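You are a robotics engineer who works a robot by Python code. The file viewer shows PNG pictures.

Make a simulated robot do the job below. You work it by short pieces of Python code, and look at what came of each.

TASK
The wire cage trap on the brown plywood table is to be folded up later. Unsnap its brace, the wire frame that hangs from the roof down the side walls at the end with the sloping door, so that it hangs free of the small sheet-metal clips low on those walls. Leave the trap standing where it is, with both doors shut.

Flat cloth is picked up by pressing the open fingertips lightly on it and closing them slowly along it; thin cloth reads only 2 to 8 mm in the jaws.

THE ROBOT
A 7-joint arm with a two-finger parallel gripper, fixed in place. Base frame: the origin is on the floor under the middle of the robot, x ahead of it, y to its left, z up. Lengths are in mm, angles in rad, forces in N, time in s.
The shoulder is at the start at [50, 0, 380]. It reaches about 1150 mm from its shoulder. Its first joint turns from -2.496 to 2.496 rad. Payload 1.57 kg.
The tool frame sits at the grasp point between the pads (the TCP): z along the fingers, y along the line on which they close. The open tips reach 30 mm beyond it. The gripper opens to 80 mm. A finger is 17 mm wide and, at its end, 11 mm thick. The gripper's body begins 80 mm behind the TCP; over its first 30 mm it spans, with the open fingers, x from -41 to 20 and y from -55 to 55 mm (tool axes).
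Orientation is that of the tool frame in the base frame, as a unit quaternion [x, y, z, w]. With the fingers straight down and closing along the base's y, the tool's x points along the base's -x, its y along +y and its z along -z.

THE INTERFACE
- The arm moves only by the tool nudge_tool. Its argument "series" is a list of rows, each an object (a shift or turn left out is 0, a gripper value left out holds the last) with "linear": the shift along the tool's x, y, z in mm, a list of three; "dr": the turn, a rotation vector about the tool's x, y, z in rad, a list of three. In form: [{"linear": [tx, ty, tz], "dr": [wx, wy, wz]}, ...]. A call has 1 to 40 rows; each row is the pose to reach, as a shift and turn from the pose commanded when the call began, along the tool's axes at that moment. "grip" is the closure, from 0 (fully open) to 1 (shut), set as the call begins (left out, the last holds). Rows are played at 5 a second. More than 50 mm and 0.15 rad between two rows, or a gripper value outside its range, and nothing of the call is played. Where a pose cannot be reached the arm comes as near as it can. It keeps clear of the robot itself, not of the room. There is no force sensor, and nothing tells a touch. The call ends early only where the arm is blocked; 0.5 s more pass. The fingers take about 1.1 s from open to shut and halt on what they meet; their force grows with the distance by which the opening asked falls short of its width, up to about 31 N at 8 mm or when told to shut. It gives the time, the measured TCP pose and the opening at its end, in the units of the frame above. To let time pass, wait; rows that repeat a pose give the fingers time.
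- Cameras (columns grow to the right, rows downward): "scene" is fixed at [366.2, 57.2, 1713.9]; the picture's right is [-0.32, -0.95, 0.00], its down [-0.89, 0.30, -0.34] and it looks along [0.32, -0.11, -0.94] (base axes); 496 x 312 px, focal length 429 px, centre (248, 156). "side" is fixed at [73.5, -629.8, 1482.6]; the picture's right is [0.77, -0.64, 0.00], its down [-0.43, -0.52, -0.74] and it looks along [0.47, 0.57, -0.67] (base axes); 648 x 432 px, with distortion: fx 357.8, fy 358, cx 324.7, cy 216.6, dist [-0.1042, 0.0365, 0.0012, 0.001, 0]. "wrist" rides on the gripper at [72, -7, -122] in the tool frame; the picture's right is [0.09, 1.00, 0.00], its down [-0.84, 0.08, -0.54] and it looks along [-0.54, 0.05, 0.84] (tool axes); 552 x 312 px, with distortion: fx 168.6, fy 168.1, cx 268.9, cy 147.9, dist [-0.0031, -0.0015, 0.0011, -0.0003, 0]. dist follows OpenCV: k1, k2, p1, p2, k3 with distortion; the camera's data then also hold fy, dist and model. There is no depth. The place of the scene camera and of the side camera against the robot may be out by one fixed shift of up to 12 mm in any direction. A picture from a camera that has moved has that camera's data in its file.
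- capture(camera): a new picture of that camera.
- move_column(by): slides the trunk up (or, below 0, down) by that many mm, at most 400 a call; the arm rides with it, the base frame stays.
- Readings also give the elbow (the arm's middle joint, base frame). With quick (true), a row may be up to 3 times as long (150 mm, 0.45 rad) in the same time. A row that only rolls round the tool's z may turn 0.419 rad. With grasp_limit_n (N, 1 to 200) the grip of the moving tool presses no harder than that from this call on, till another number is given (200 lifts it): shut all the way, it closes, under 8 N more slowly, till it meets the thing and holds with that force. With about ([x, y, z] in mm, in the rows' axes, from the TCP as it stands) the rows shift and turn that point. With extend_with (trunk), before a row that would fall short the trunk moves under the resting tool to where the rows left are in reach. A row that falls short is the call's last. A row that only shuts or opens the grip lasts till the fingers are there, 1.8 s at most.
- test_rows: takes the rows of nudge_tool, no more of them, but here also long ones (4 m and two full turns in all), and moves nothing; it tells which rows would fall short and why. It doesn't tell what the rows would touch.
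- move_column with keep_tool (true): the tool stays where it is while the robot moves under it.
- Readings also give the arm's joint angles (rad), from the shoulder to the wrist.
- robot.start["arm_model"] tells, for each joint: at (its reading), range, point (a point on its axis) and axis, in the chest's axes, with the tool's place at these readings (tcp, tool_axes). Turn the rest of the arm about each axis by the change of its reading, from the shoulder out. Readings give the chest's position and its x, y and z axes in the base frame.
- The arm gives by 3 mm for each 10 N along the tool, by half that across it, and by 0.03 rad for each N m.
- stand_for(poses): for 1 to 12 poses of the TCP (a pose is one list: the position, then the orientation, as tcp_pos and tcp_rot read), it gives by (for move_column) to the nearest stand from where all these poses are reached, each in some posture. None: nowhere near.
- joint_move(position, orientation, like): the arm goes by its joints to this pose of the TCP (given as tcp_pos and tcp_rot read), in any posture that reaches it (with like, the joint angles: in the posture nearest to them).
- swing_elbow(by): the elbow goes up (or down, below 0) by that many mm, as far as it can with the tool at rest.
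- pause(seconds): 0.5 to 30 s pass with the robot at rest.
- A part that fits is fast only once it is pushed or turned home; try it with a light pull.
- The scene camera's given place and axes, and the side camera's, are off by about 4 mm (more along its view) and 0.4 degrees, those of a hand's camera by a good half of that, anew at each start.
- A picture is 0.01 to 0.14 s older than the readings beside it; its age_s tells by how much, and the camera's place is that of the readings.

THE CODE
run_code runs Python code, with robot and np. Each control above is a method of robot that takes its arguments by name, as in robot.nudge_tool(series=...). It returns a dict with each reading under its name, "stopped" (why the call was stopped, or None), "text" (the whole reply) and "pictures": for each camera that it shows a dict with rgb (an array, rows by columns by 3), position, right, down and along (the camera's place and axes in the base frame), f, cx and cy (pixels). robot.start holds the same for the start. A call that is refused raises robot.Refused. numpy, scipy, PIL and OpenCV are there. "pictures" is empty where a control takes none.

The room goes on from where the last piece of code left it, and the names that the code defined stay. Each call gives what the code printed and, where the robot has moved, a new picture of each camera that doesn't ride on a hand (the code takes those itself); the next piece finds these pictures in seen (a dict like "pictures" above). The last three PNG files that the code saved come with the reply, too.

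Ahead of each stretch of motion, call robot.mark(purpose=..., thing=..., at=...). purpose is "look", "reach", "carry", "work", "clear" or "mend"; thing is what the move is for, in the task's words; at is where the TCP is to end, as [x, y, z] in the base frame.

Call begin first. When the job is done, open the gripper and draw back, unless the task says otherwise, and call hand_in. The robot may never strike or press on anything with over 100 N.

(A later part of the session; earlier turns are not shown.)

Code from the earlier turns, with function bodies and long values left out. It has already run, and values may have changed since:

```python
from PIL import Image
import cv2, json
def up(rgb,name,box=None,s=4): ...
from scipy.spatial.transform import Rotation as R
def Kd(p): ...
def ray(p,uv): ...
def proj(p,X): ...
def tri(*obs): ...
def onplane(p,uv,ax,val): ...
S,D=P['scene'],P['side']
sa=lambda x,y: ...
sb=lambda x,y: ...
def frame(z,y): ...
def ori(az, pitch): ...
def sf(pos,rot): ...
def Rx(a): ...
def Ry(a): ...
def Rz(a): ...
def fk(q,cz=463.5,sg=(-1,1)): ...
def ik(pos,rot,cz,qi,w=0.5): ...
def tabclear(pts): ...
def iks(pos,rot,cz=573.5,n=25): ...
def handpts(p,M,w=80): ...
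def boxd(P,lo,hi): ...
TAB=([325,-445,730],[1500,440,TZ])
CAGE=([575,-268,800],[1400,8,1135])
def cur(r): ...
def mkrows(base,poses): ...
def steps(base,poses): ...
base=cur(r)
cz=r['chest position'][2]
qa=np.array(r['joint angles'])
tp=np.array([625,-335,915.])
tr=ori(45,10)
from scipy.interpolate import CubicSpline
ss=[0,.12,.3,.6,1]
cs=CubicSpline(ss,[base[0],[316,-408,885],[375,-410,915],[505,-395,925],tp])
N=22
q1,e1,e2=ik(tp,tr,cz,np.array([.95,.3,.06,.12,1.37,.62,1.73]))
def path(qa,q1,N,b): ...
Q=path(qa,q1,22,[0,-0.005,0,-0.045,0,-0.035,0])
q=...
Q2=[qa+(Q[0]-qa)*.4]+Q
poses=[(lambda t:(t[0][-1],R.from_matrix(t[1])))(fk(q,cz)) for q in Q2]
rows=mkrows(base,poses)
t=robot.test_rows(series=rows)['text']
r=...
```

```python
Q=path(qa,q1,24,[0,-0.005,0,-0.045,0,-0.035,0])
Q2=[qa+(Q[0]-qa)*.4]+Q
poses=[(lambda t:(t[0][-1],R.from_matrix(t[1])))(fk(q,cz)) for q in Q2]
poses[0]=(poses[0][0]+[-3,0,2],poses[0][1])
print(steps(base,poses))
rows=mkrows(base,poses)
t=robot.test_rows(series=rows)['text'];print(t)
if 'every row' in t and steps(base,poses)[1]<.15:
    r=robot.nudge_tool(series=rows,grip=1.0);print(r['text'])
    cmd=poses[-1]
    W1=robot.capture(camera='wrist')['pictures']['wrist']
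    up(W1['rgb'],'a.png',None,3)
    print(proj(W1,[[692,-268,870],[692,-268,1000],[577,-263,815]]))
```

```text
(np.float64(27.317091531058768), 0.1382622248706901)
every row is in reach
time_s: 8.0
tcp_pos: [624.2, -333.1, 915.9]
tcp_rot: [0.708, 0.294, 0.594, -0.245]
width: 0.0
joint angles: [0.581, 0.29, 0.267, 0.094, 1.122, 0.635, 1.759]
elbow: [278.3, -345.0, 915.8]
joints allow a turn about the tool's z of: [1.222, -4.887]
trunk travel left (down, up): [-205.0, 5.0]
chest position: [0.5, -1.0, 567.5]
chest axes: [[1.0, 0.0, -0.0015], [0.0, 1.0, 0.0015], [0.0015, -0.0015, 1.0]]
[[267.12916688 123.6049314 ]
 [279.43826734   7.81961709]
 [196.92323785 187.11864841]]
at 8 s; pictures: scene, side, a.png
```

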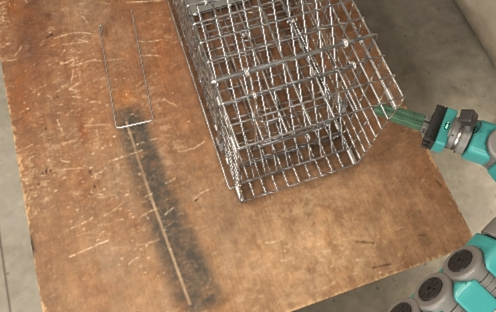

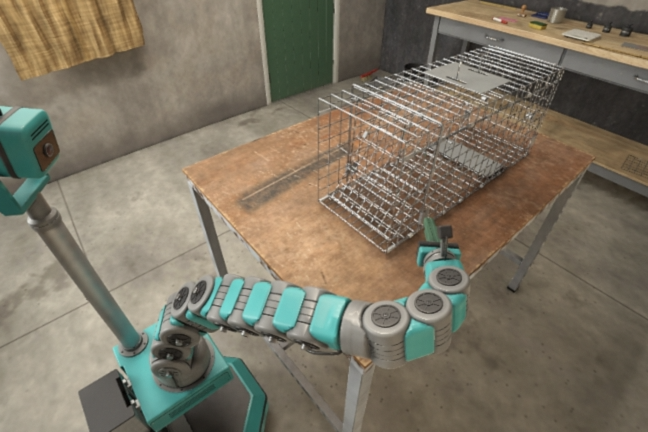

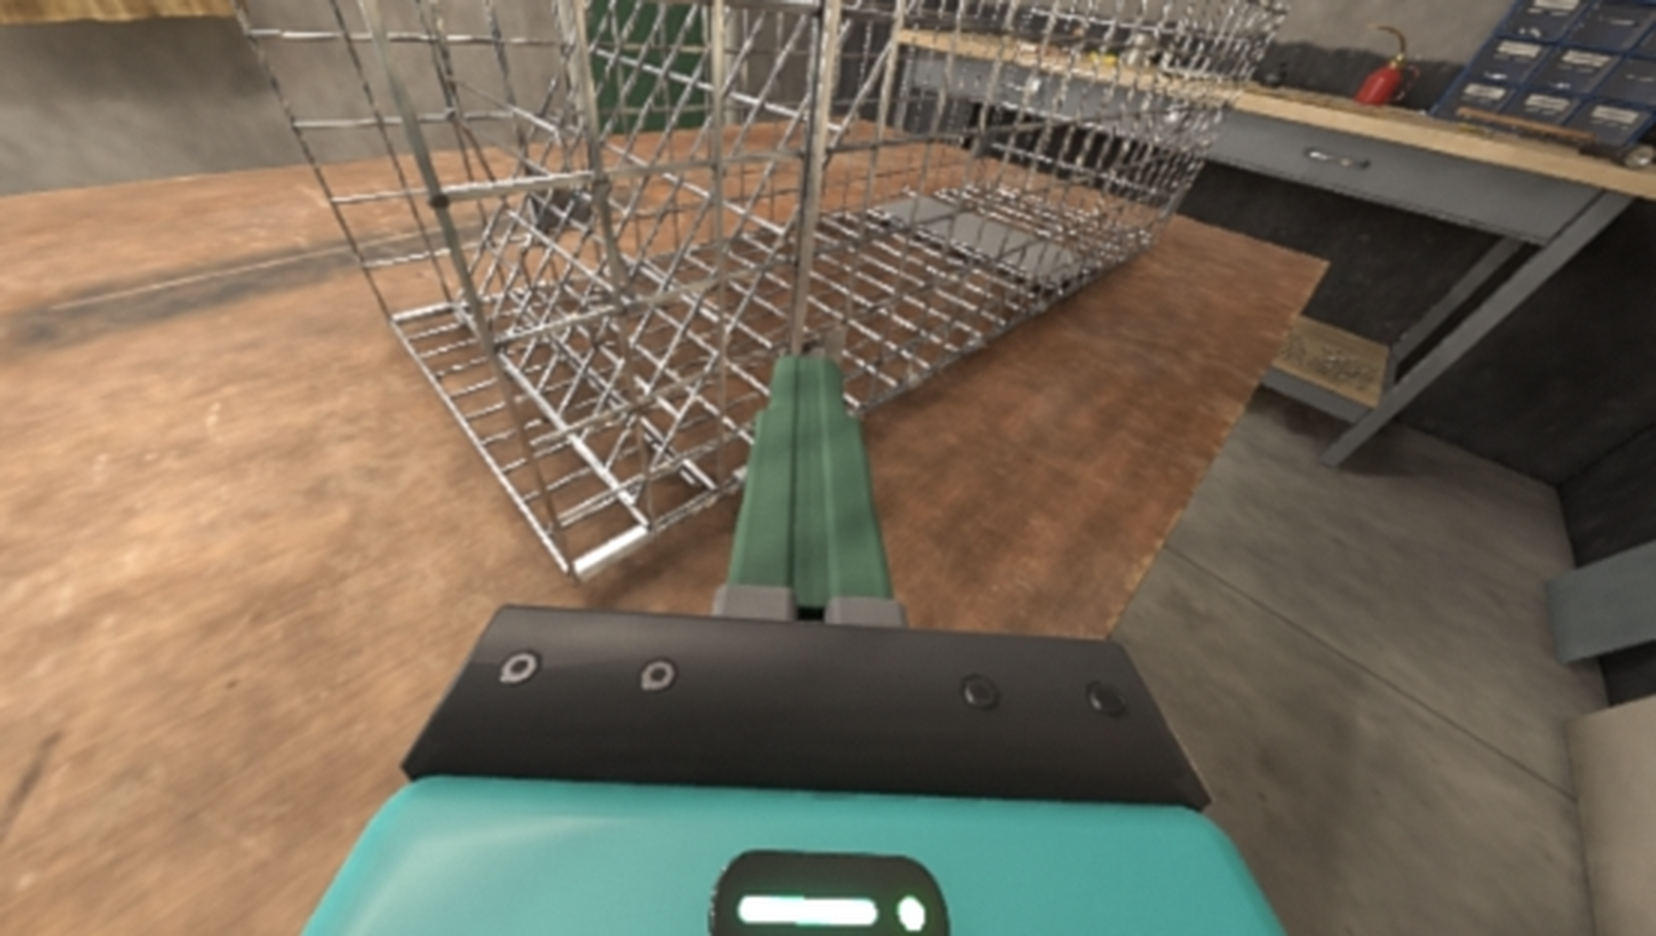

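```python
def avg(cam,n=6):
    L=[robot.capture(camera=cam)['pictures'][cam] for i in range(n)]
    p=dict(L[-1]);p['rgb']=np.mean([l['rgb'].astype(float) for l in L],0).round().astype(np.uint8);return p
W1=avg('wrist');S1=avg('scene');D1=avg('side')
pp,M=fk(np.array(r['joint angles']),567.5);print(pp.round());print(boxd(pp[:-1],*TAB),tabclear(pp))
up(W1['rgb'],'a.png',(220,0,320,150),8)
up(W1['rgb'],'b.png',(150,30,230,110),12)
up(D1['rgb'],'c.png',(395,175,455,245),14)
```

```text
[[  50.    0.  568.]
 [  67.  -11.  636.]
 [ 100.  -33.  697.]
 [ 146.  -63.  743.]
 [ 180. -108.  788.]
 [ 200. -165.  828.]
 [ 223. -224.  863.]
 [ 249. -284.  891.]
 [ 279. -345.  915.]
 [ 311. -408.  932.]
 [ 339. -462.  946.]
 [ 403. -493.  956.]
 [ 474. -481.  954.]
 [ 516. -439.  943.]
 [ 624. -331.  917.]]
112.86121417915922 107.08499037157858
at 8 s; pictures: a.png, b.png, c.png
```

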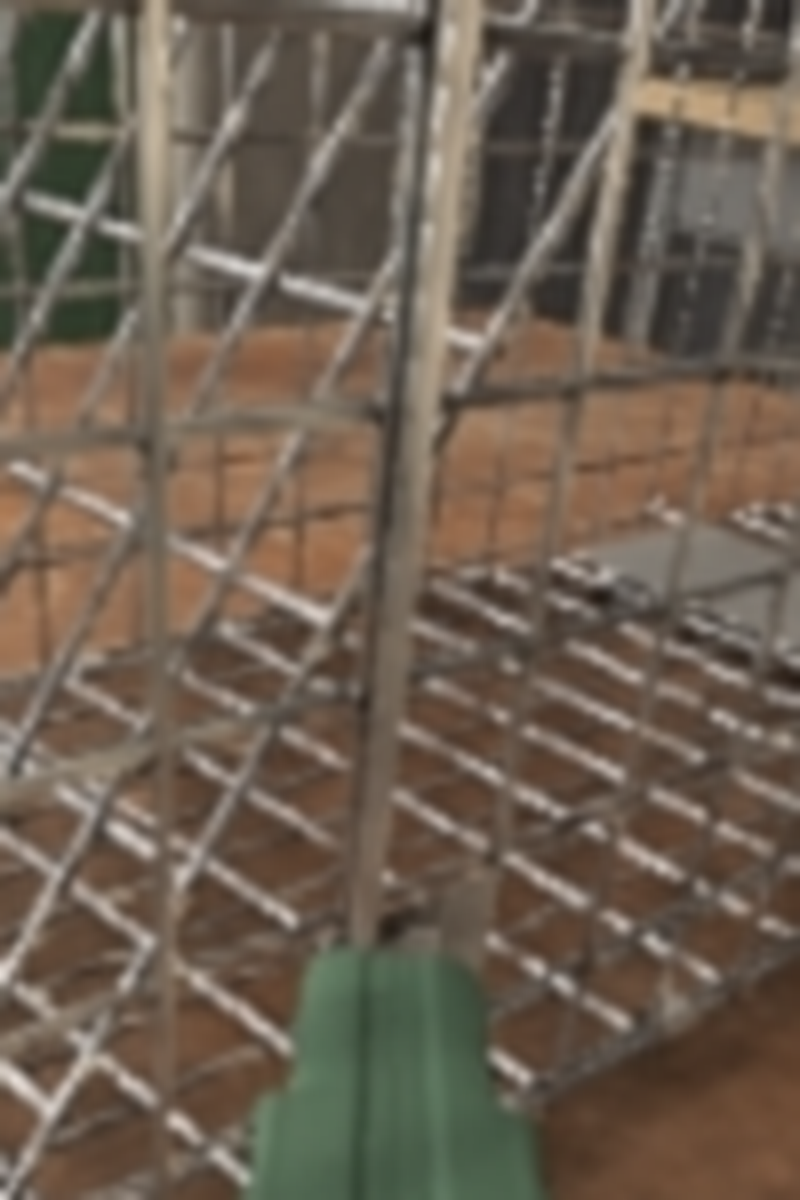

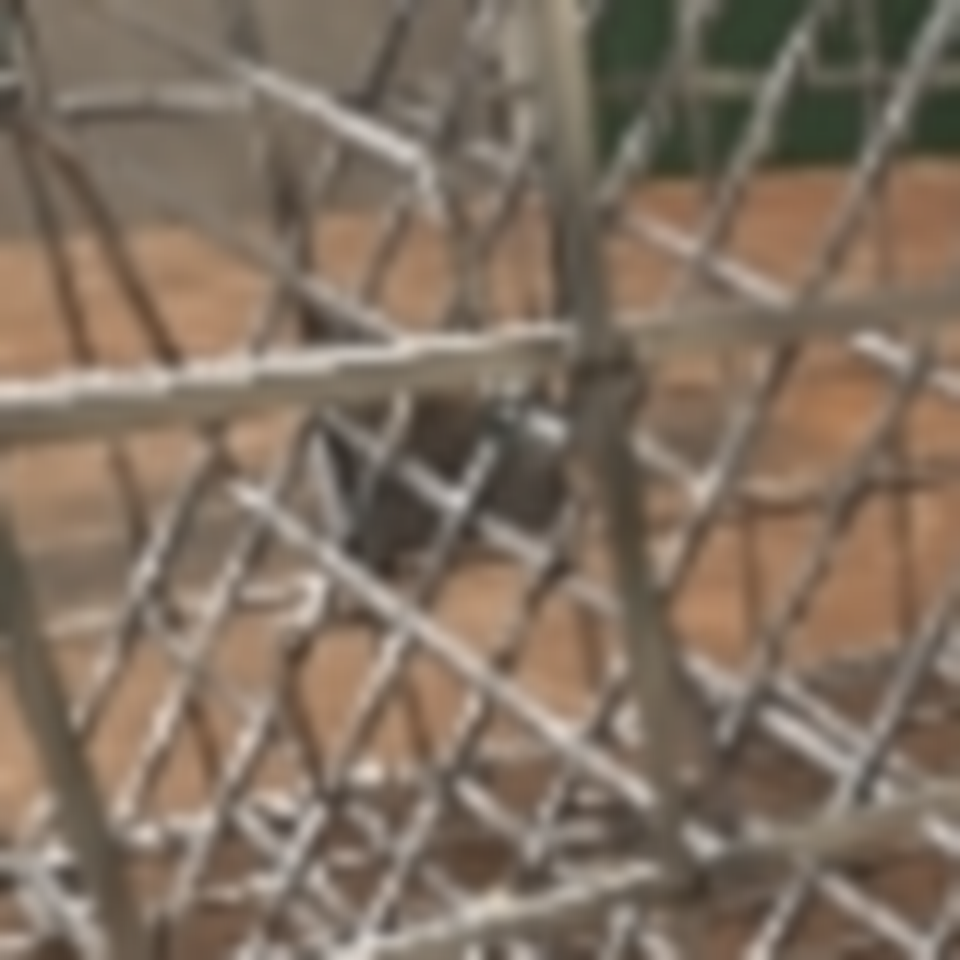

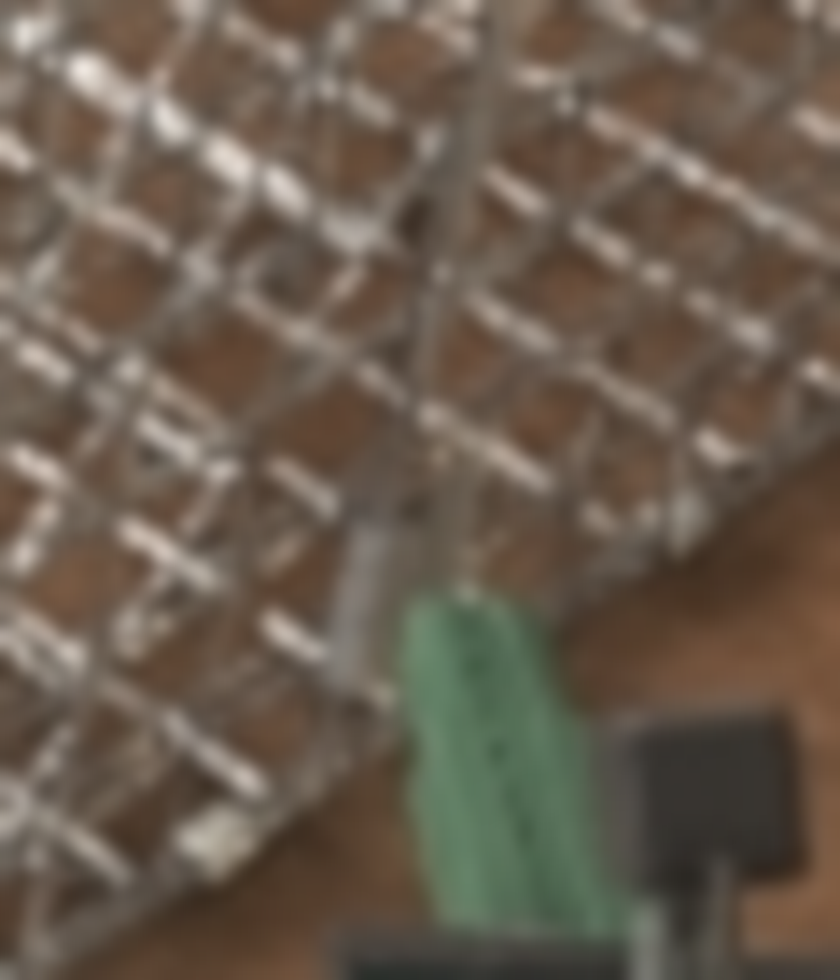

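```python
wc=lambda x,y:(x/3-.5,y/3-.5)
print('fr',tri((W1,wc(572,573)),(S,sa(1035,820))),tri((W1,wc(572,573)),(D,sb(432,1062))))
print('fl',tri((W1,wc(392,320)),(S,sa(460,1005))),tri((W1,wc(392,320)),(D,sb(100,803))))
print('table far corner',tri((W1,wc(1328,262)),(D,(594,159))))
for yy in(-262,-266):
  print(yy)
  for n,uv in [('fr',(572,573)),('v0h',(440,201)),('v0h',(497,349)),('v1',(603,186)),('v1',(627,304)),('v2',(718,163)),('v2',(720,279)),('v3',(806,153)),('v3',(797,263)),('v4',(877,145)),('v4',(861,240)),('floor',(1060,300)),('floor',(915,385))]:
    print(n,onplane(W1,wc(*uv),1,yy))
up(W1['rgb'],'a.png',(110,0,330,205),6)
```

```text
fr (array([ 572.6, -265.7,  821.4]), [5.1, 5.1]) (array([ 567.3, -269.4,  827.8]), [1.9, 1.9])
fl (array([ 5.743e+02, -3.000e-01,  8.151e+02]), [6.2, 6.2]) (array([570.6,  -2.2, 818.3]), [4.3, 4.3])
table far corner (array([1532.7, -432.9,  796.6]), [0.7, 0.7])
-262
fr [ 568.4 -262.   814.7]
v0h [ 571.3 -262.   964.3]
v0h [ 571.7 -262.   924.7]
v1 [ 610.6 -262.   962.4]
v1 [ 612.  -262.   926.6]
v2 [ 649.3 -262.   964.2]
v2 [ 649.  -262.   925.8]
v3 [ 687.9 -262.   963.5]
v3 [ 687.9 -262.   922.9]
v4 [ 727.8 -262.   962.8]
v4 [ 727.6 -262.   924.6]
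floor [1055.4 -262.   801.9]
floor [ 816.5 -262.   804. ]
-266
fr [ 567.7 -266.   820.1]
v0h [ 570.6 -266.   965.6]
v0h [ 570.9 -266.   927. ]
v1 [ 608.7 -266.   963.7]
v1 [ 610.1 -266.   929. ]
v2 [ 646.3 -266.   965.4]
v2 [ 646.  -266.   928.1]
v3 [ 683.9 -266.   964.8]
v3 [ 683.9 -266.   925.3]
v4 [ 722.7 -266.   964.1]
v4 [ 722.5 -266.   927. ]
floor [1041.1 -266.   807.7]
floor [ 808.9 -266.   809.7]
at 8 s; pictures: a.png
```

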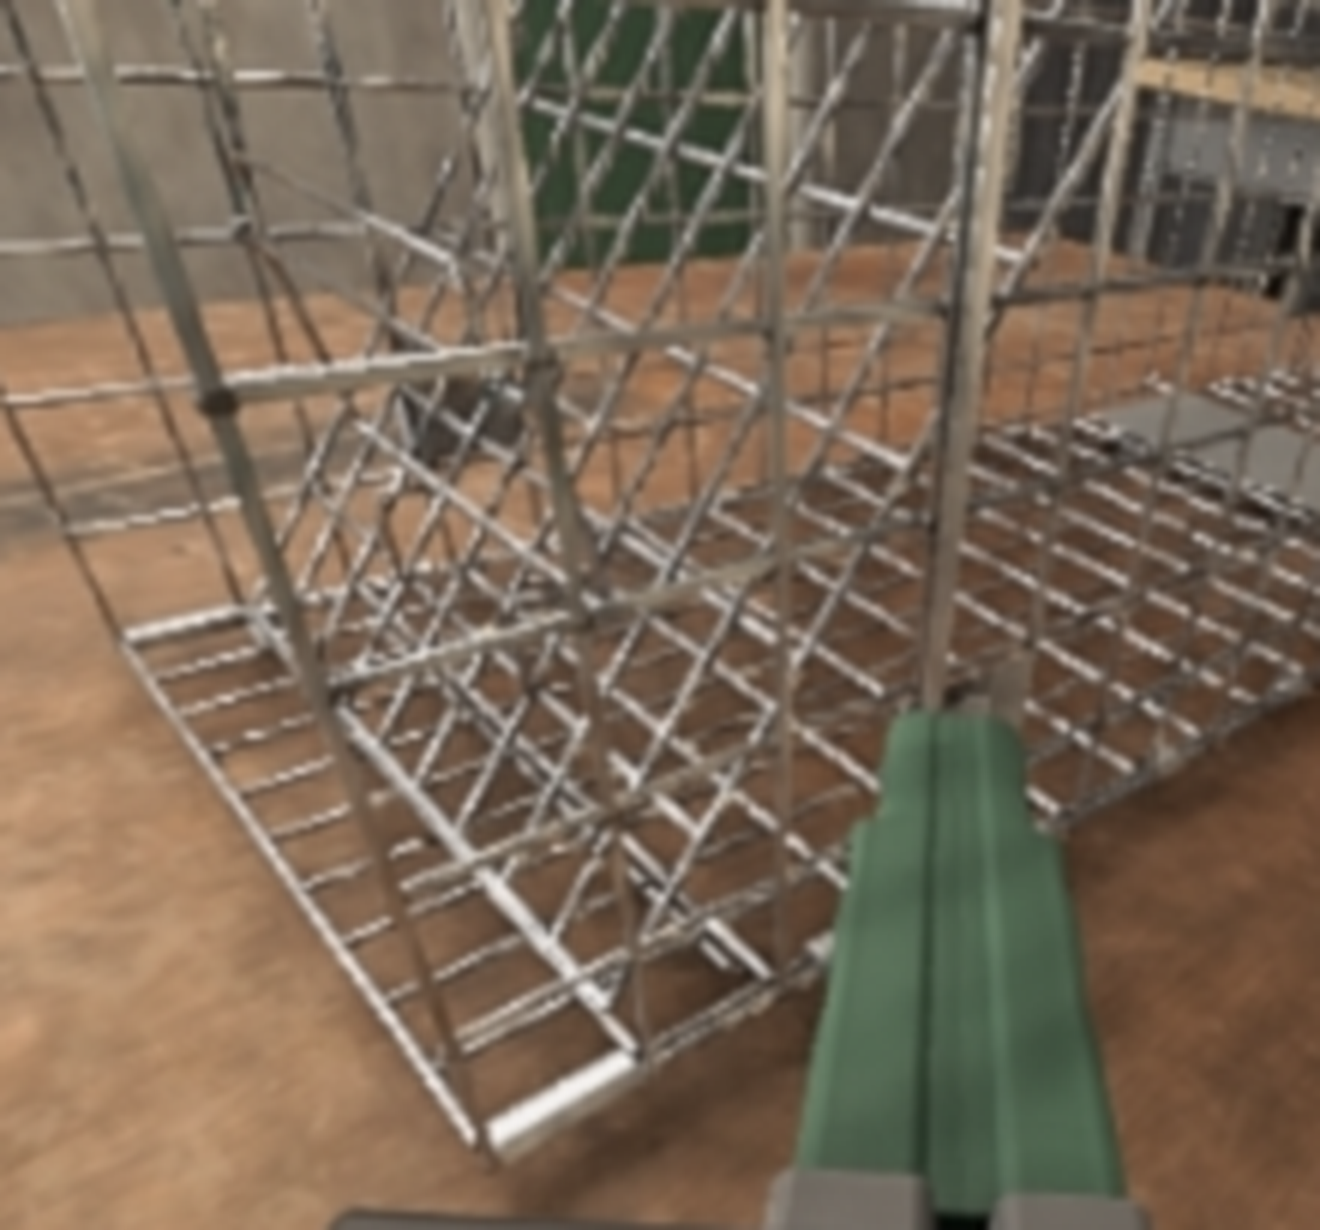

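```python
from scipy.spatial.transform import Slerp
def line(a,b,n):
    sl=Slerp([0,1],R.concatenate([a[1],b[1]]))
    return [(a[0]+(b[0]-a[0])*s,sl(s)) for s in np.linspace(0,1,n+1)[1:]]
def simcheck(poses,q,cz=567.5,w=0):
    for p_,r_ in poses:
        q,e1,e2=ik(p_,r_,cz,q);pp,M=fk(q,cz);H=handpts(p_,r_.as_matrix(),w)
        print(p_.round(),q.round(2),round(e1,1),'tab',round(boxd(H,*TAB)),'cage',round(boxd(H,*CAGE)),'arm',round(boxd(pp[:-1],*TAB)))
base=cur(r)
tgt=(np.array([645,-304,919.]),ori(33,4))
poses=line(base,tgt,5)
simcheck(poses,np.array(r['joint angles']))
simcheck([(np.array([705,-292,921.]),ori(33,4))],np.array(r['joint angles']))
rows=mkrows(base,poses)
t=robot.test_rows(series=rows+mkrows(base,[(np.array([705,-292,921.]),ori(33,4))]))['text'];print(t)
if 'every row' in t:
    robot.mark(purpose='reach',thing='right leg of the brace',at=[645,-304,919])
    r=robot.nudge_tool(series=rows);print(r['text'])
    W2=avg('wrist');up(W2['rgb'],'a.png',None,3);up(W2['rgb'],'b.png',(200,0,330,160),8)
```

```text
[ 628. -327.  917.] [0.53 0.27 0.29 0.12 1.05 0.61 1.71] 0.0 tab 80 cage 30 arm 128
[ 633. -321.  917.] [0.49 0.24 0.32 0.15 0.99 0.57 1.67] 0.0 tab 79 cage 25 arm 130
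[ 637. -316.  918.] [0.46 0.22 0.34 0.18 0.95 0.54 1.63] 0.0 tab 78 cage 20 arm 127
[ 641. -310.  918.] [0.43 0.2  0.35 0.2  0.91 0.51 1.6 ] 0.0 tab 77 cage 15 arm 124
[ 645. -304.  919.] [0.41 0.18 0.37 0.23 0.89 0.47 1.57] 0.0 tab 76 cage 10 arm 122
[ 705. -292.  921.] [0.38 0.23 0.31 0.18 1.03 0.47 1.62] 0.0 tab 78 cage 0 arm 124
every row is in reach
time_s: 9.9
tcp_pos: [646.0, -303.4, 919.1]
tcp_rot: [0.701, 0.207, 0.654, -0.197]
width: 0.0
joint angles: [0.539, 0.188, 0.291, 0.248, 1.026, 0.475, 1.525]
elbow: [237.3, -303.4, 955.1]
joints allow a turn about the tool's z of: [1.571, -4.712]
trunk travel left (down, up): [-205.0, 5.0]
chest position: [0.4, -0.8, 567.5]
chest axes: [[1.0, 0.0, -0.0012], [0.0, 1.0, 0.0011], [0.0012, -0.0011, 1.0]]
at 10 s; pictures: scene, side, a.png, b.png
```

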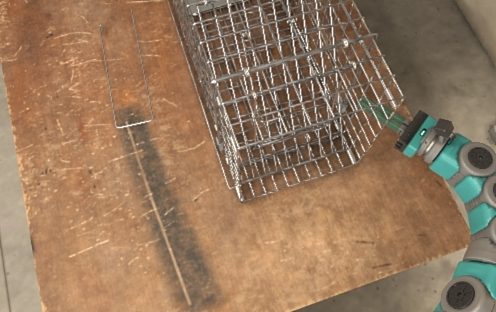

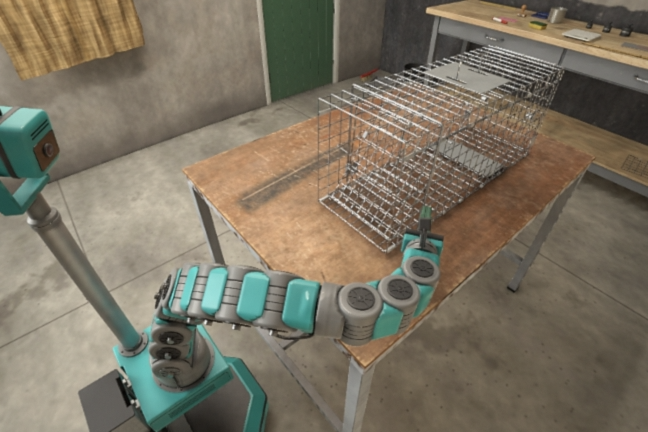

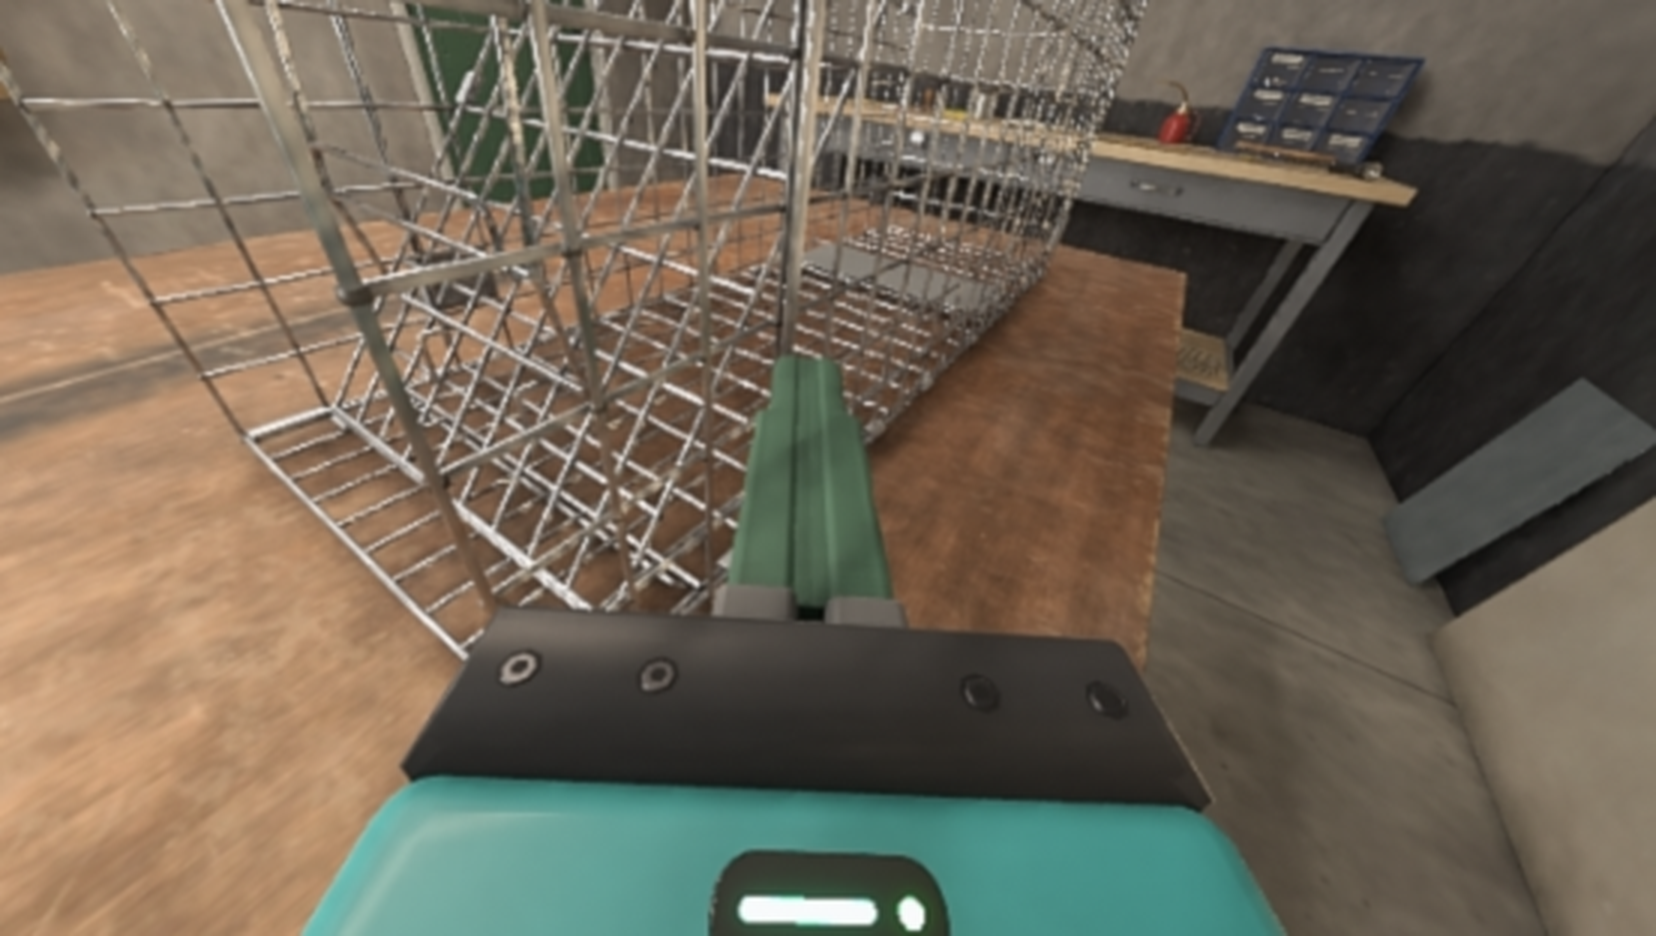

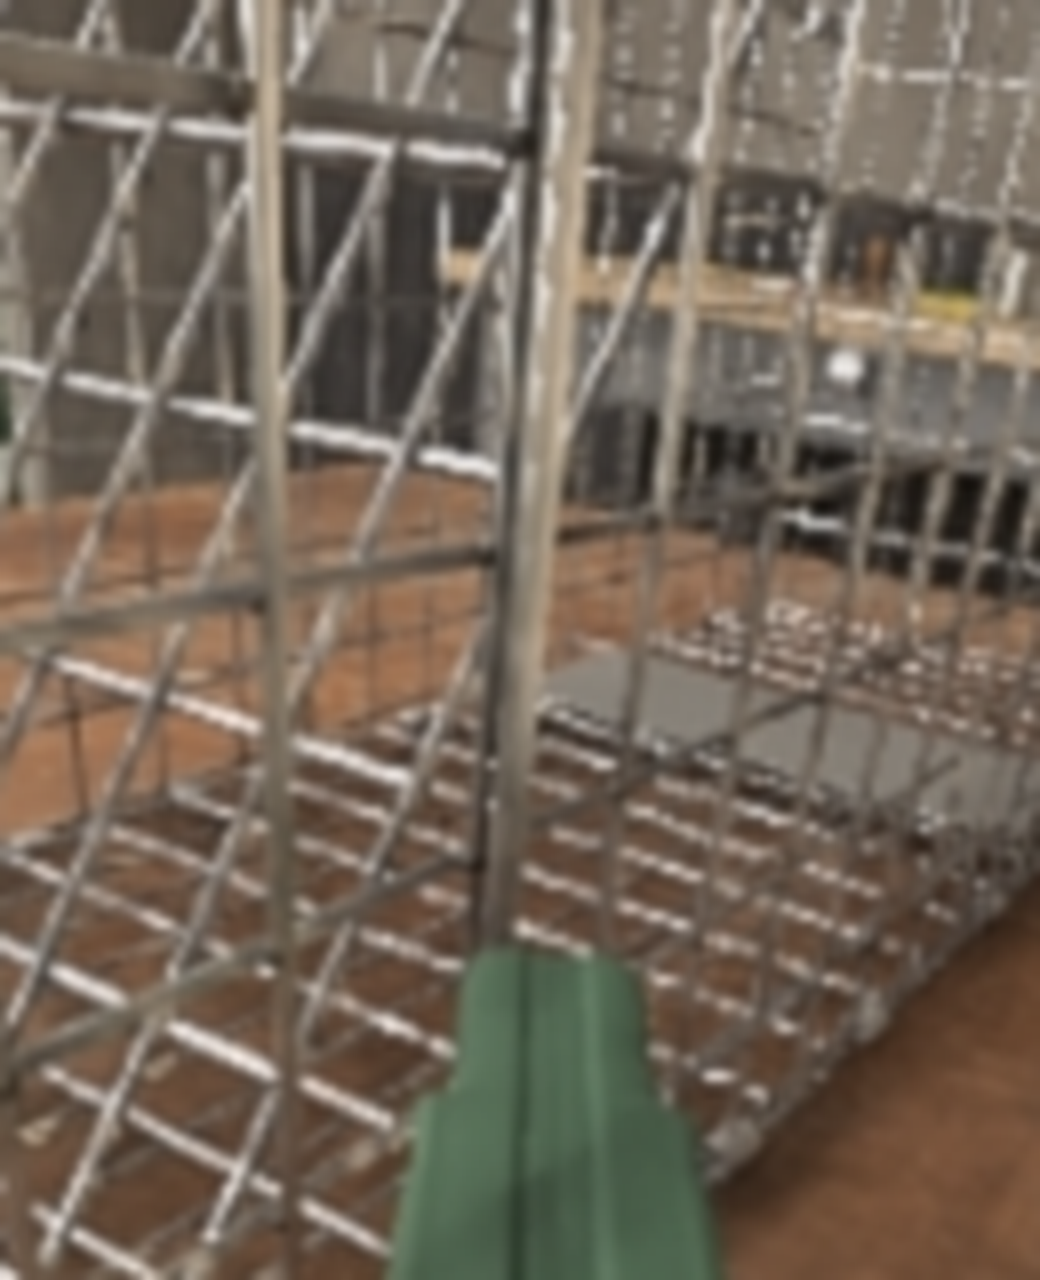

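```python
cr=lambda x0,y0,s:(lambda x,y:(x0+x/s-.5,y0+y/s-.5))
a8=cr(220,0,8);b8=cr(200,0,8);a6=cr(110,0,6)
def lplane(p,uvs):
    V=np.array([ray(p,u)[1] for u in uvs]);n=np.linalg.svd(V)[2][-1];return np.array(p['position']),n
def lines(obs,zs=(1000,960,920)):
    pl=[lplane(p,u) for p,u in obs];out=[]
    for z in zs:
        A=np.array([n[:2] for o,n in pl]);b=np.array([n@o-n[2]*z for o,n in pl])
        out.append(np.linalg.lstsq(A,b,rcond=None)[0].round(1).tolist()+[z])
    return out
L1={'v2':[(152,100),(153,430),(163,740)],'leg':[(455,20),(418,400),(385,700),(370,900)],'v3':[(422,20),(388,410),(362,700)],'v4':[(636,50),(578,385),(537,640)]}
L2={'v2':[(267,100),(276,600),(283,960)],'leg':[(568,140),(530,550),(503,850)],'v3':[(528,140),(500,555),(478,860)],'v4':[(703,170),(661,515),(629,770)]}
for k in L1: print(k,lines([(W1,[a8(*u) for u in L1[k]]),(W2,[b8(*u) for u in L2[k]])]))
for a,b in [((218,402),(355,295)),((540,360),(572,247)),((775,328),(703,224)),((335,695),(440,480)),((590,620),(600,405)),((782,560),(706,359))]:
    print(tri((W1,a6(*a)),(W2,wc(*b))))
print('fl',tri((W1,wc(392,320)),(W2,wc(248,438))))
print('tab',tri((W1,wc(1328,262)),(W2,wc(1186,274))))
p,rr=cur(r)
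tips=p+rr.apply([[8.5,-11,30],[8.5,0,30],[8.5,11,30],[8.5,0,0],[8.5,0,-40],[-8.5,-11,30]])
print(tips.round(1));print(((proj(W2,tips)+.5-[200,0])*8).round())
print(rr.inv().apply(W2['position']-p), rr.inv().apply(W2['along']))
up(W2['rgb'],'a.png',(235,105,305,215),12)
```

```text
v2 [[643.4, -270.5, 1000], [644.8, -268.3, 960], [646.2, -266.1, 920]]
leg [[681.4, -273.4, 1000], [684.3, -270.4, 960], [687.1, -267.5, 920]]
v3 [[680.2, -269.7, 1000], [680.9, -268.7, 960], [681.5, -267.6, 920]]
v4 [[723.1, -265.9, 1000], [722.9, -265.9, 960], [722.7, -265.9, 920]]
(array([ 570.5, -266.8,  966.8]), [0.9, 0.9])
(array([ 606.5, -269.7,  967.6]), [1.2, 1.2])
(array([ 643.4, -269.7,  967. ]), [0.7, 0.7])
(array([ 574.5, -251.6,  919.2]), [0.6, 0.6])
(array([ 612.9, -258.7,  923.5]), [0.7, 0.7])
(array([ 646.6, -265.9,  927.6]), [0.1, 0.1])
fl (array([572.2,  49. , 789.9]), [0.9, 0.9])
tab (array([1498.7, -431.3,  804.9]), [0.6, 0.6])
[[ 665.5 -277.5  925.6]
 [ 671.5 -286.7  925.6]
 [ 677.6 -295.9  925.5]
 [ 646.5 -303.1  927.6]
 [ 613.1 -325.   930.3]
 [ 664.5 -278.1  908.6]]
[[ 464.  950.]
 [ 555.  958.]
 [ 645.  966.]
 [ 554. 1074.]
 [ 554. 1317.]
 [ 457. 1074.]]
[  73.55750913   -5.94775459 -122.35218456] [-0.54085365  0.0499727   0.83967089]
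at 10 s; pictures: a.png
```

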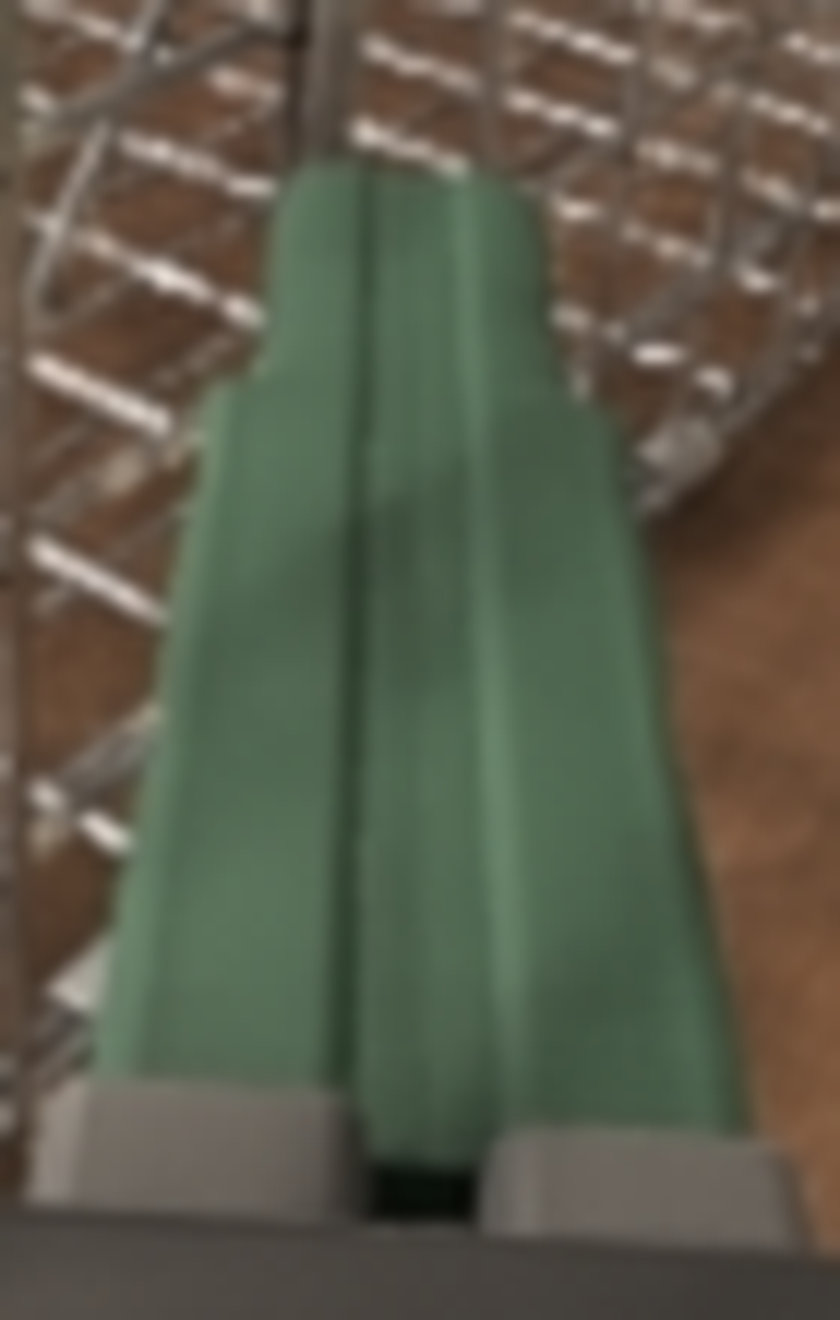

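```python
from PIL import ImageDraw
def grid(rgb,name,box,s,step=10,pts=None):
    im=Image.fromarray(rgb).crop(box);im=im.resize((im.width*s,im.height*s),Image.BICUBIC);d=ImageDraw.Draw(im)
    for x in range(-(-box[0]//step)*step,box[2],step):
        X=(x-box[0]+.5)*s;d.line([X,0,X,8],fill='yellow');d.text((X+2,8),str(x),fill='yellow')
    for y in range(-(-box[1]//step)*step,box[3],step):
        Y=(y-box[1]+.5)*s;d.line([0,Y,8,Y],fill='yellow');d.text((10,Y-4),str(y),fill='yellow')
    if pts is not None:
        for u,v in pts:
            X=(u-box[0]+.5)*s;Y=(v-box[1]+.5)*s;d.ellipse([X-2,Y-2,X+2,Y+2],fill='red')
    im.save(name)
up(W1['rgb'],'a.png',(70,0,290,200),6)
up(W2['rgb'],'b.png',(0,0,250,225),6)
sift=cv2.SIFT_create(contrastThreshold=0.01)
def feats(p):
    g=cv2.resize(cv2.cvtColor(p['rgb'],cv2.COLOR_RGB2GRAY),None,fx=3,fy=3,interpolation=cv2.INTER_CUBIC)
    m=np.full(g.shape,255,np.uint8)
    cv2.fillPoly(m,[np.array([[760,340],[860,340],[920,610],[1130,630],[1310,935],[280,935],[490,590],[700,590]])],0)
    k,d=sift.detectAndCompute(g,m);return np.array([x.pt for x in k])/3-1/3,d
def match(a,b):
    (ka,da),(kb,db)=feats(a),feats(b)
    m=[x for x,y in cv2.BFMatcher().knnMatch(da,db,k=2) if x.distance<.75*y.distance]
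    return np.array([ka[x.queryIdx] for x in m]),np.array([kb[x.trainIdx] for x in m])
ma,mb=match(W1,W2);print(len(ma))
T=[tri((W1,tuple(a)),(W2,tuple(b))) for a,b in zip(ma,mb)]
for a,t in list(zip(ma,T))[::6]:print(a.round(),t)
```

```text
273
[47. 96.] (array([ 538.5, -377.5, 1000.2]), [1.1, 1.1])
[ 84. 155.] (array([470.2, -43. , 768.1]), [0.3, 0.3])
[ 87. 137.] (array([480.8,  12.9, 767.1]), [0.1, 0.1])
[ 90. 188.] (array([ 470.7, -145.8,  782.9]), [0.1, 0.1])
[93. 57.] (array([  519.2, -1428. ,  1266.4]), [0.5, 0.5])
[99. 83.] (array([540.6, 632.6, 643.6]), [0.9, 0.9])
[101. 128.] (array([505.4,  40.2, 763.4]), [0.3, 0.3])
[105. 142.] (array([502.6, -26. , 769.3]), [0.2, 0.2])
[107. 210.] (array([ 481.7, -200.4,  785.2]), [0.2, 0.2])
[109.  64.] (array([568. , -21.2, 900.6]), [1.2, 1.2])
[111. 187.] (array([ 491.9, -159.8,  781.2]), [0.1, 0.1])
[113.  78.] (array([569.3,  62.2, 852.3]), [2.2, 2.2])
[114. 123.] (array([528.9,  57.8, 756.2]), [0.7, 0.7])
[117.  80.] (array([575.3,  98.8, 834.1]), [2.5, 2.5])
[118.  77.] (array([589.8, 239.4, 791.4]), [1.6, 1.6])
[120. 178.] (array([ 505.1, -152. ,  781.9]), [0.2, 0.2])
[124. 180.] (array([ 507.1, -148.6,  773.1]), [0.1, 0.1])
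[128. 137.] (array([539.3, -49.4, 778. ]), [0.5, 0.5])
[130. 152.] (array([531.1, -91.3, 776.8]), [0.5, 0.5])
[131. 145.] (array([537.9, -71.9, 775.5]), [0.5, 0.5])
[134. 192.] (array([ 514. , -193.2,  785.8]), [0.5, 0.5])
[139.  91.] (array([610.6, 125.2, 786.7]), [1.3, 1.3])
[146.  67.] (array([ 541. , -419.9, 1016.1]), [2.1, 2.1])
[150. 164.] (array([ 547.8, -152.9,  785.4]), [0.7, 0.7])
[161. 150.] (array([ 689.1, 1021. , -147.6]), [4.4, 4.4])
[176. 165.] (array([ 497.4, -723.7, 1325.3]), [0.5, 0.5])
[223.  72.] (array([ 576.8, -350.7,  988.9]), [1.9, 1.9])
[291.  23.] (array([  73.8, -786.6, 1061.3]), [6.7, 6.7])
[306.  35.] (array([ 532.3, -400.8, 1017.6]), [12.7, 12.7])
[341. 174.] (array([ 770.2, -377.3,  797.5]), [0.8, 0.8])
[365. 159.] (array([ 853.7, -389.2,  789.2]), [1.9, 1.9])
[378. 144.] (array([ 907. , -389.5,  799.1]), [0.7, 0.7])
[409.  64.] (array([1421.2, -293.9,  859.9]), [1.0, 1.0])
[425.  85.] (array([1455.6, -379.5,  802.1]), [0.6, 0.6])
[442.  35.] (array([2787.5, -221.8,  894.9]), [1.9, 1.9])
[452. 228.] (array([ 1844.7, -1015.6,   -46.1]), [0.2, 0.2])
[459. 151.] (array([ 3138.9, -1009.4,  -109.2]), [3.6, 3.6])
[463. 119.] (array([3108.9, -807.7,  241.9]), [1.5, 1.5])
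[466. 139.] (array([2845.5, -901.4,  152.4]), [1.5, 1.5])
[472. 147.] (array([ 529.5, -395.7, 1023.2]), [9.4, 9.4])
[488.  74.] (array([-144.5, -328.6, 1095.5]), [5.5, 5.5])
[494.  21.] (array([2849.6, -466. , 1029. ]), [0.6, 0.6])
[509.  17.] (array([3059.6, -534.9, 1069.9]), [0.7, 0.7])
[519. 169.] (array([ 3646. , -1642.3,  -221.8]), [2.2, 2.2])
[527. 184.] (array([ 2775.4, -1415.3,    40. ]), [0.4, 0.4])
[545.  17.] (array([ 502.3, -400.5, 1003.4]), [4.5, 4.5])
at 10 s; pictures: a.png, b.png
```

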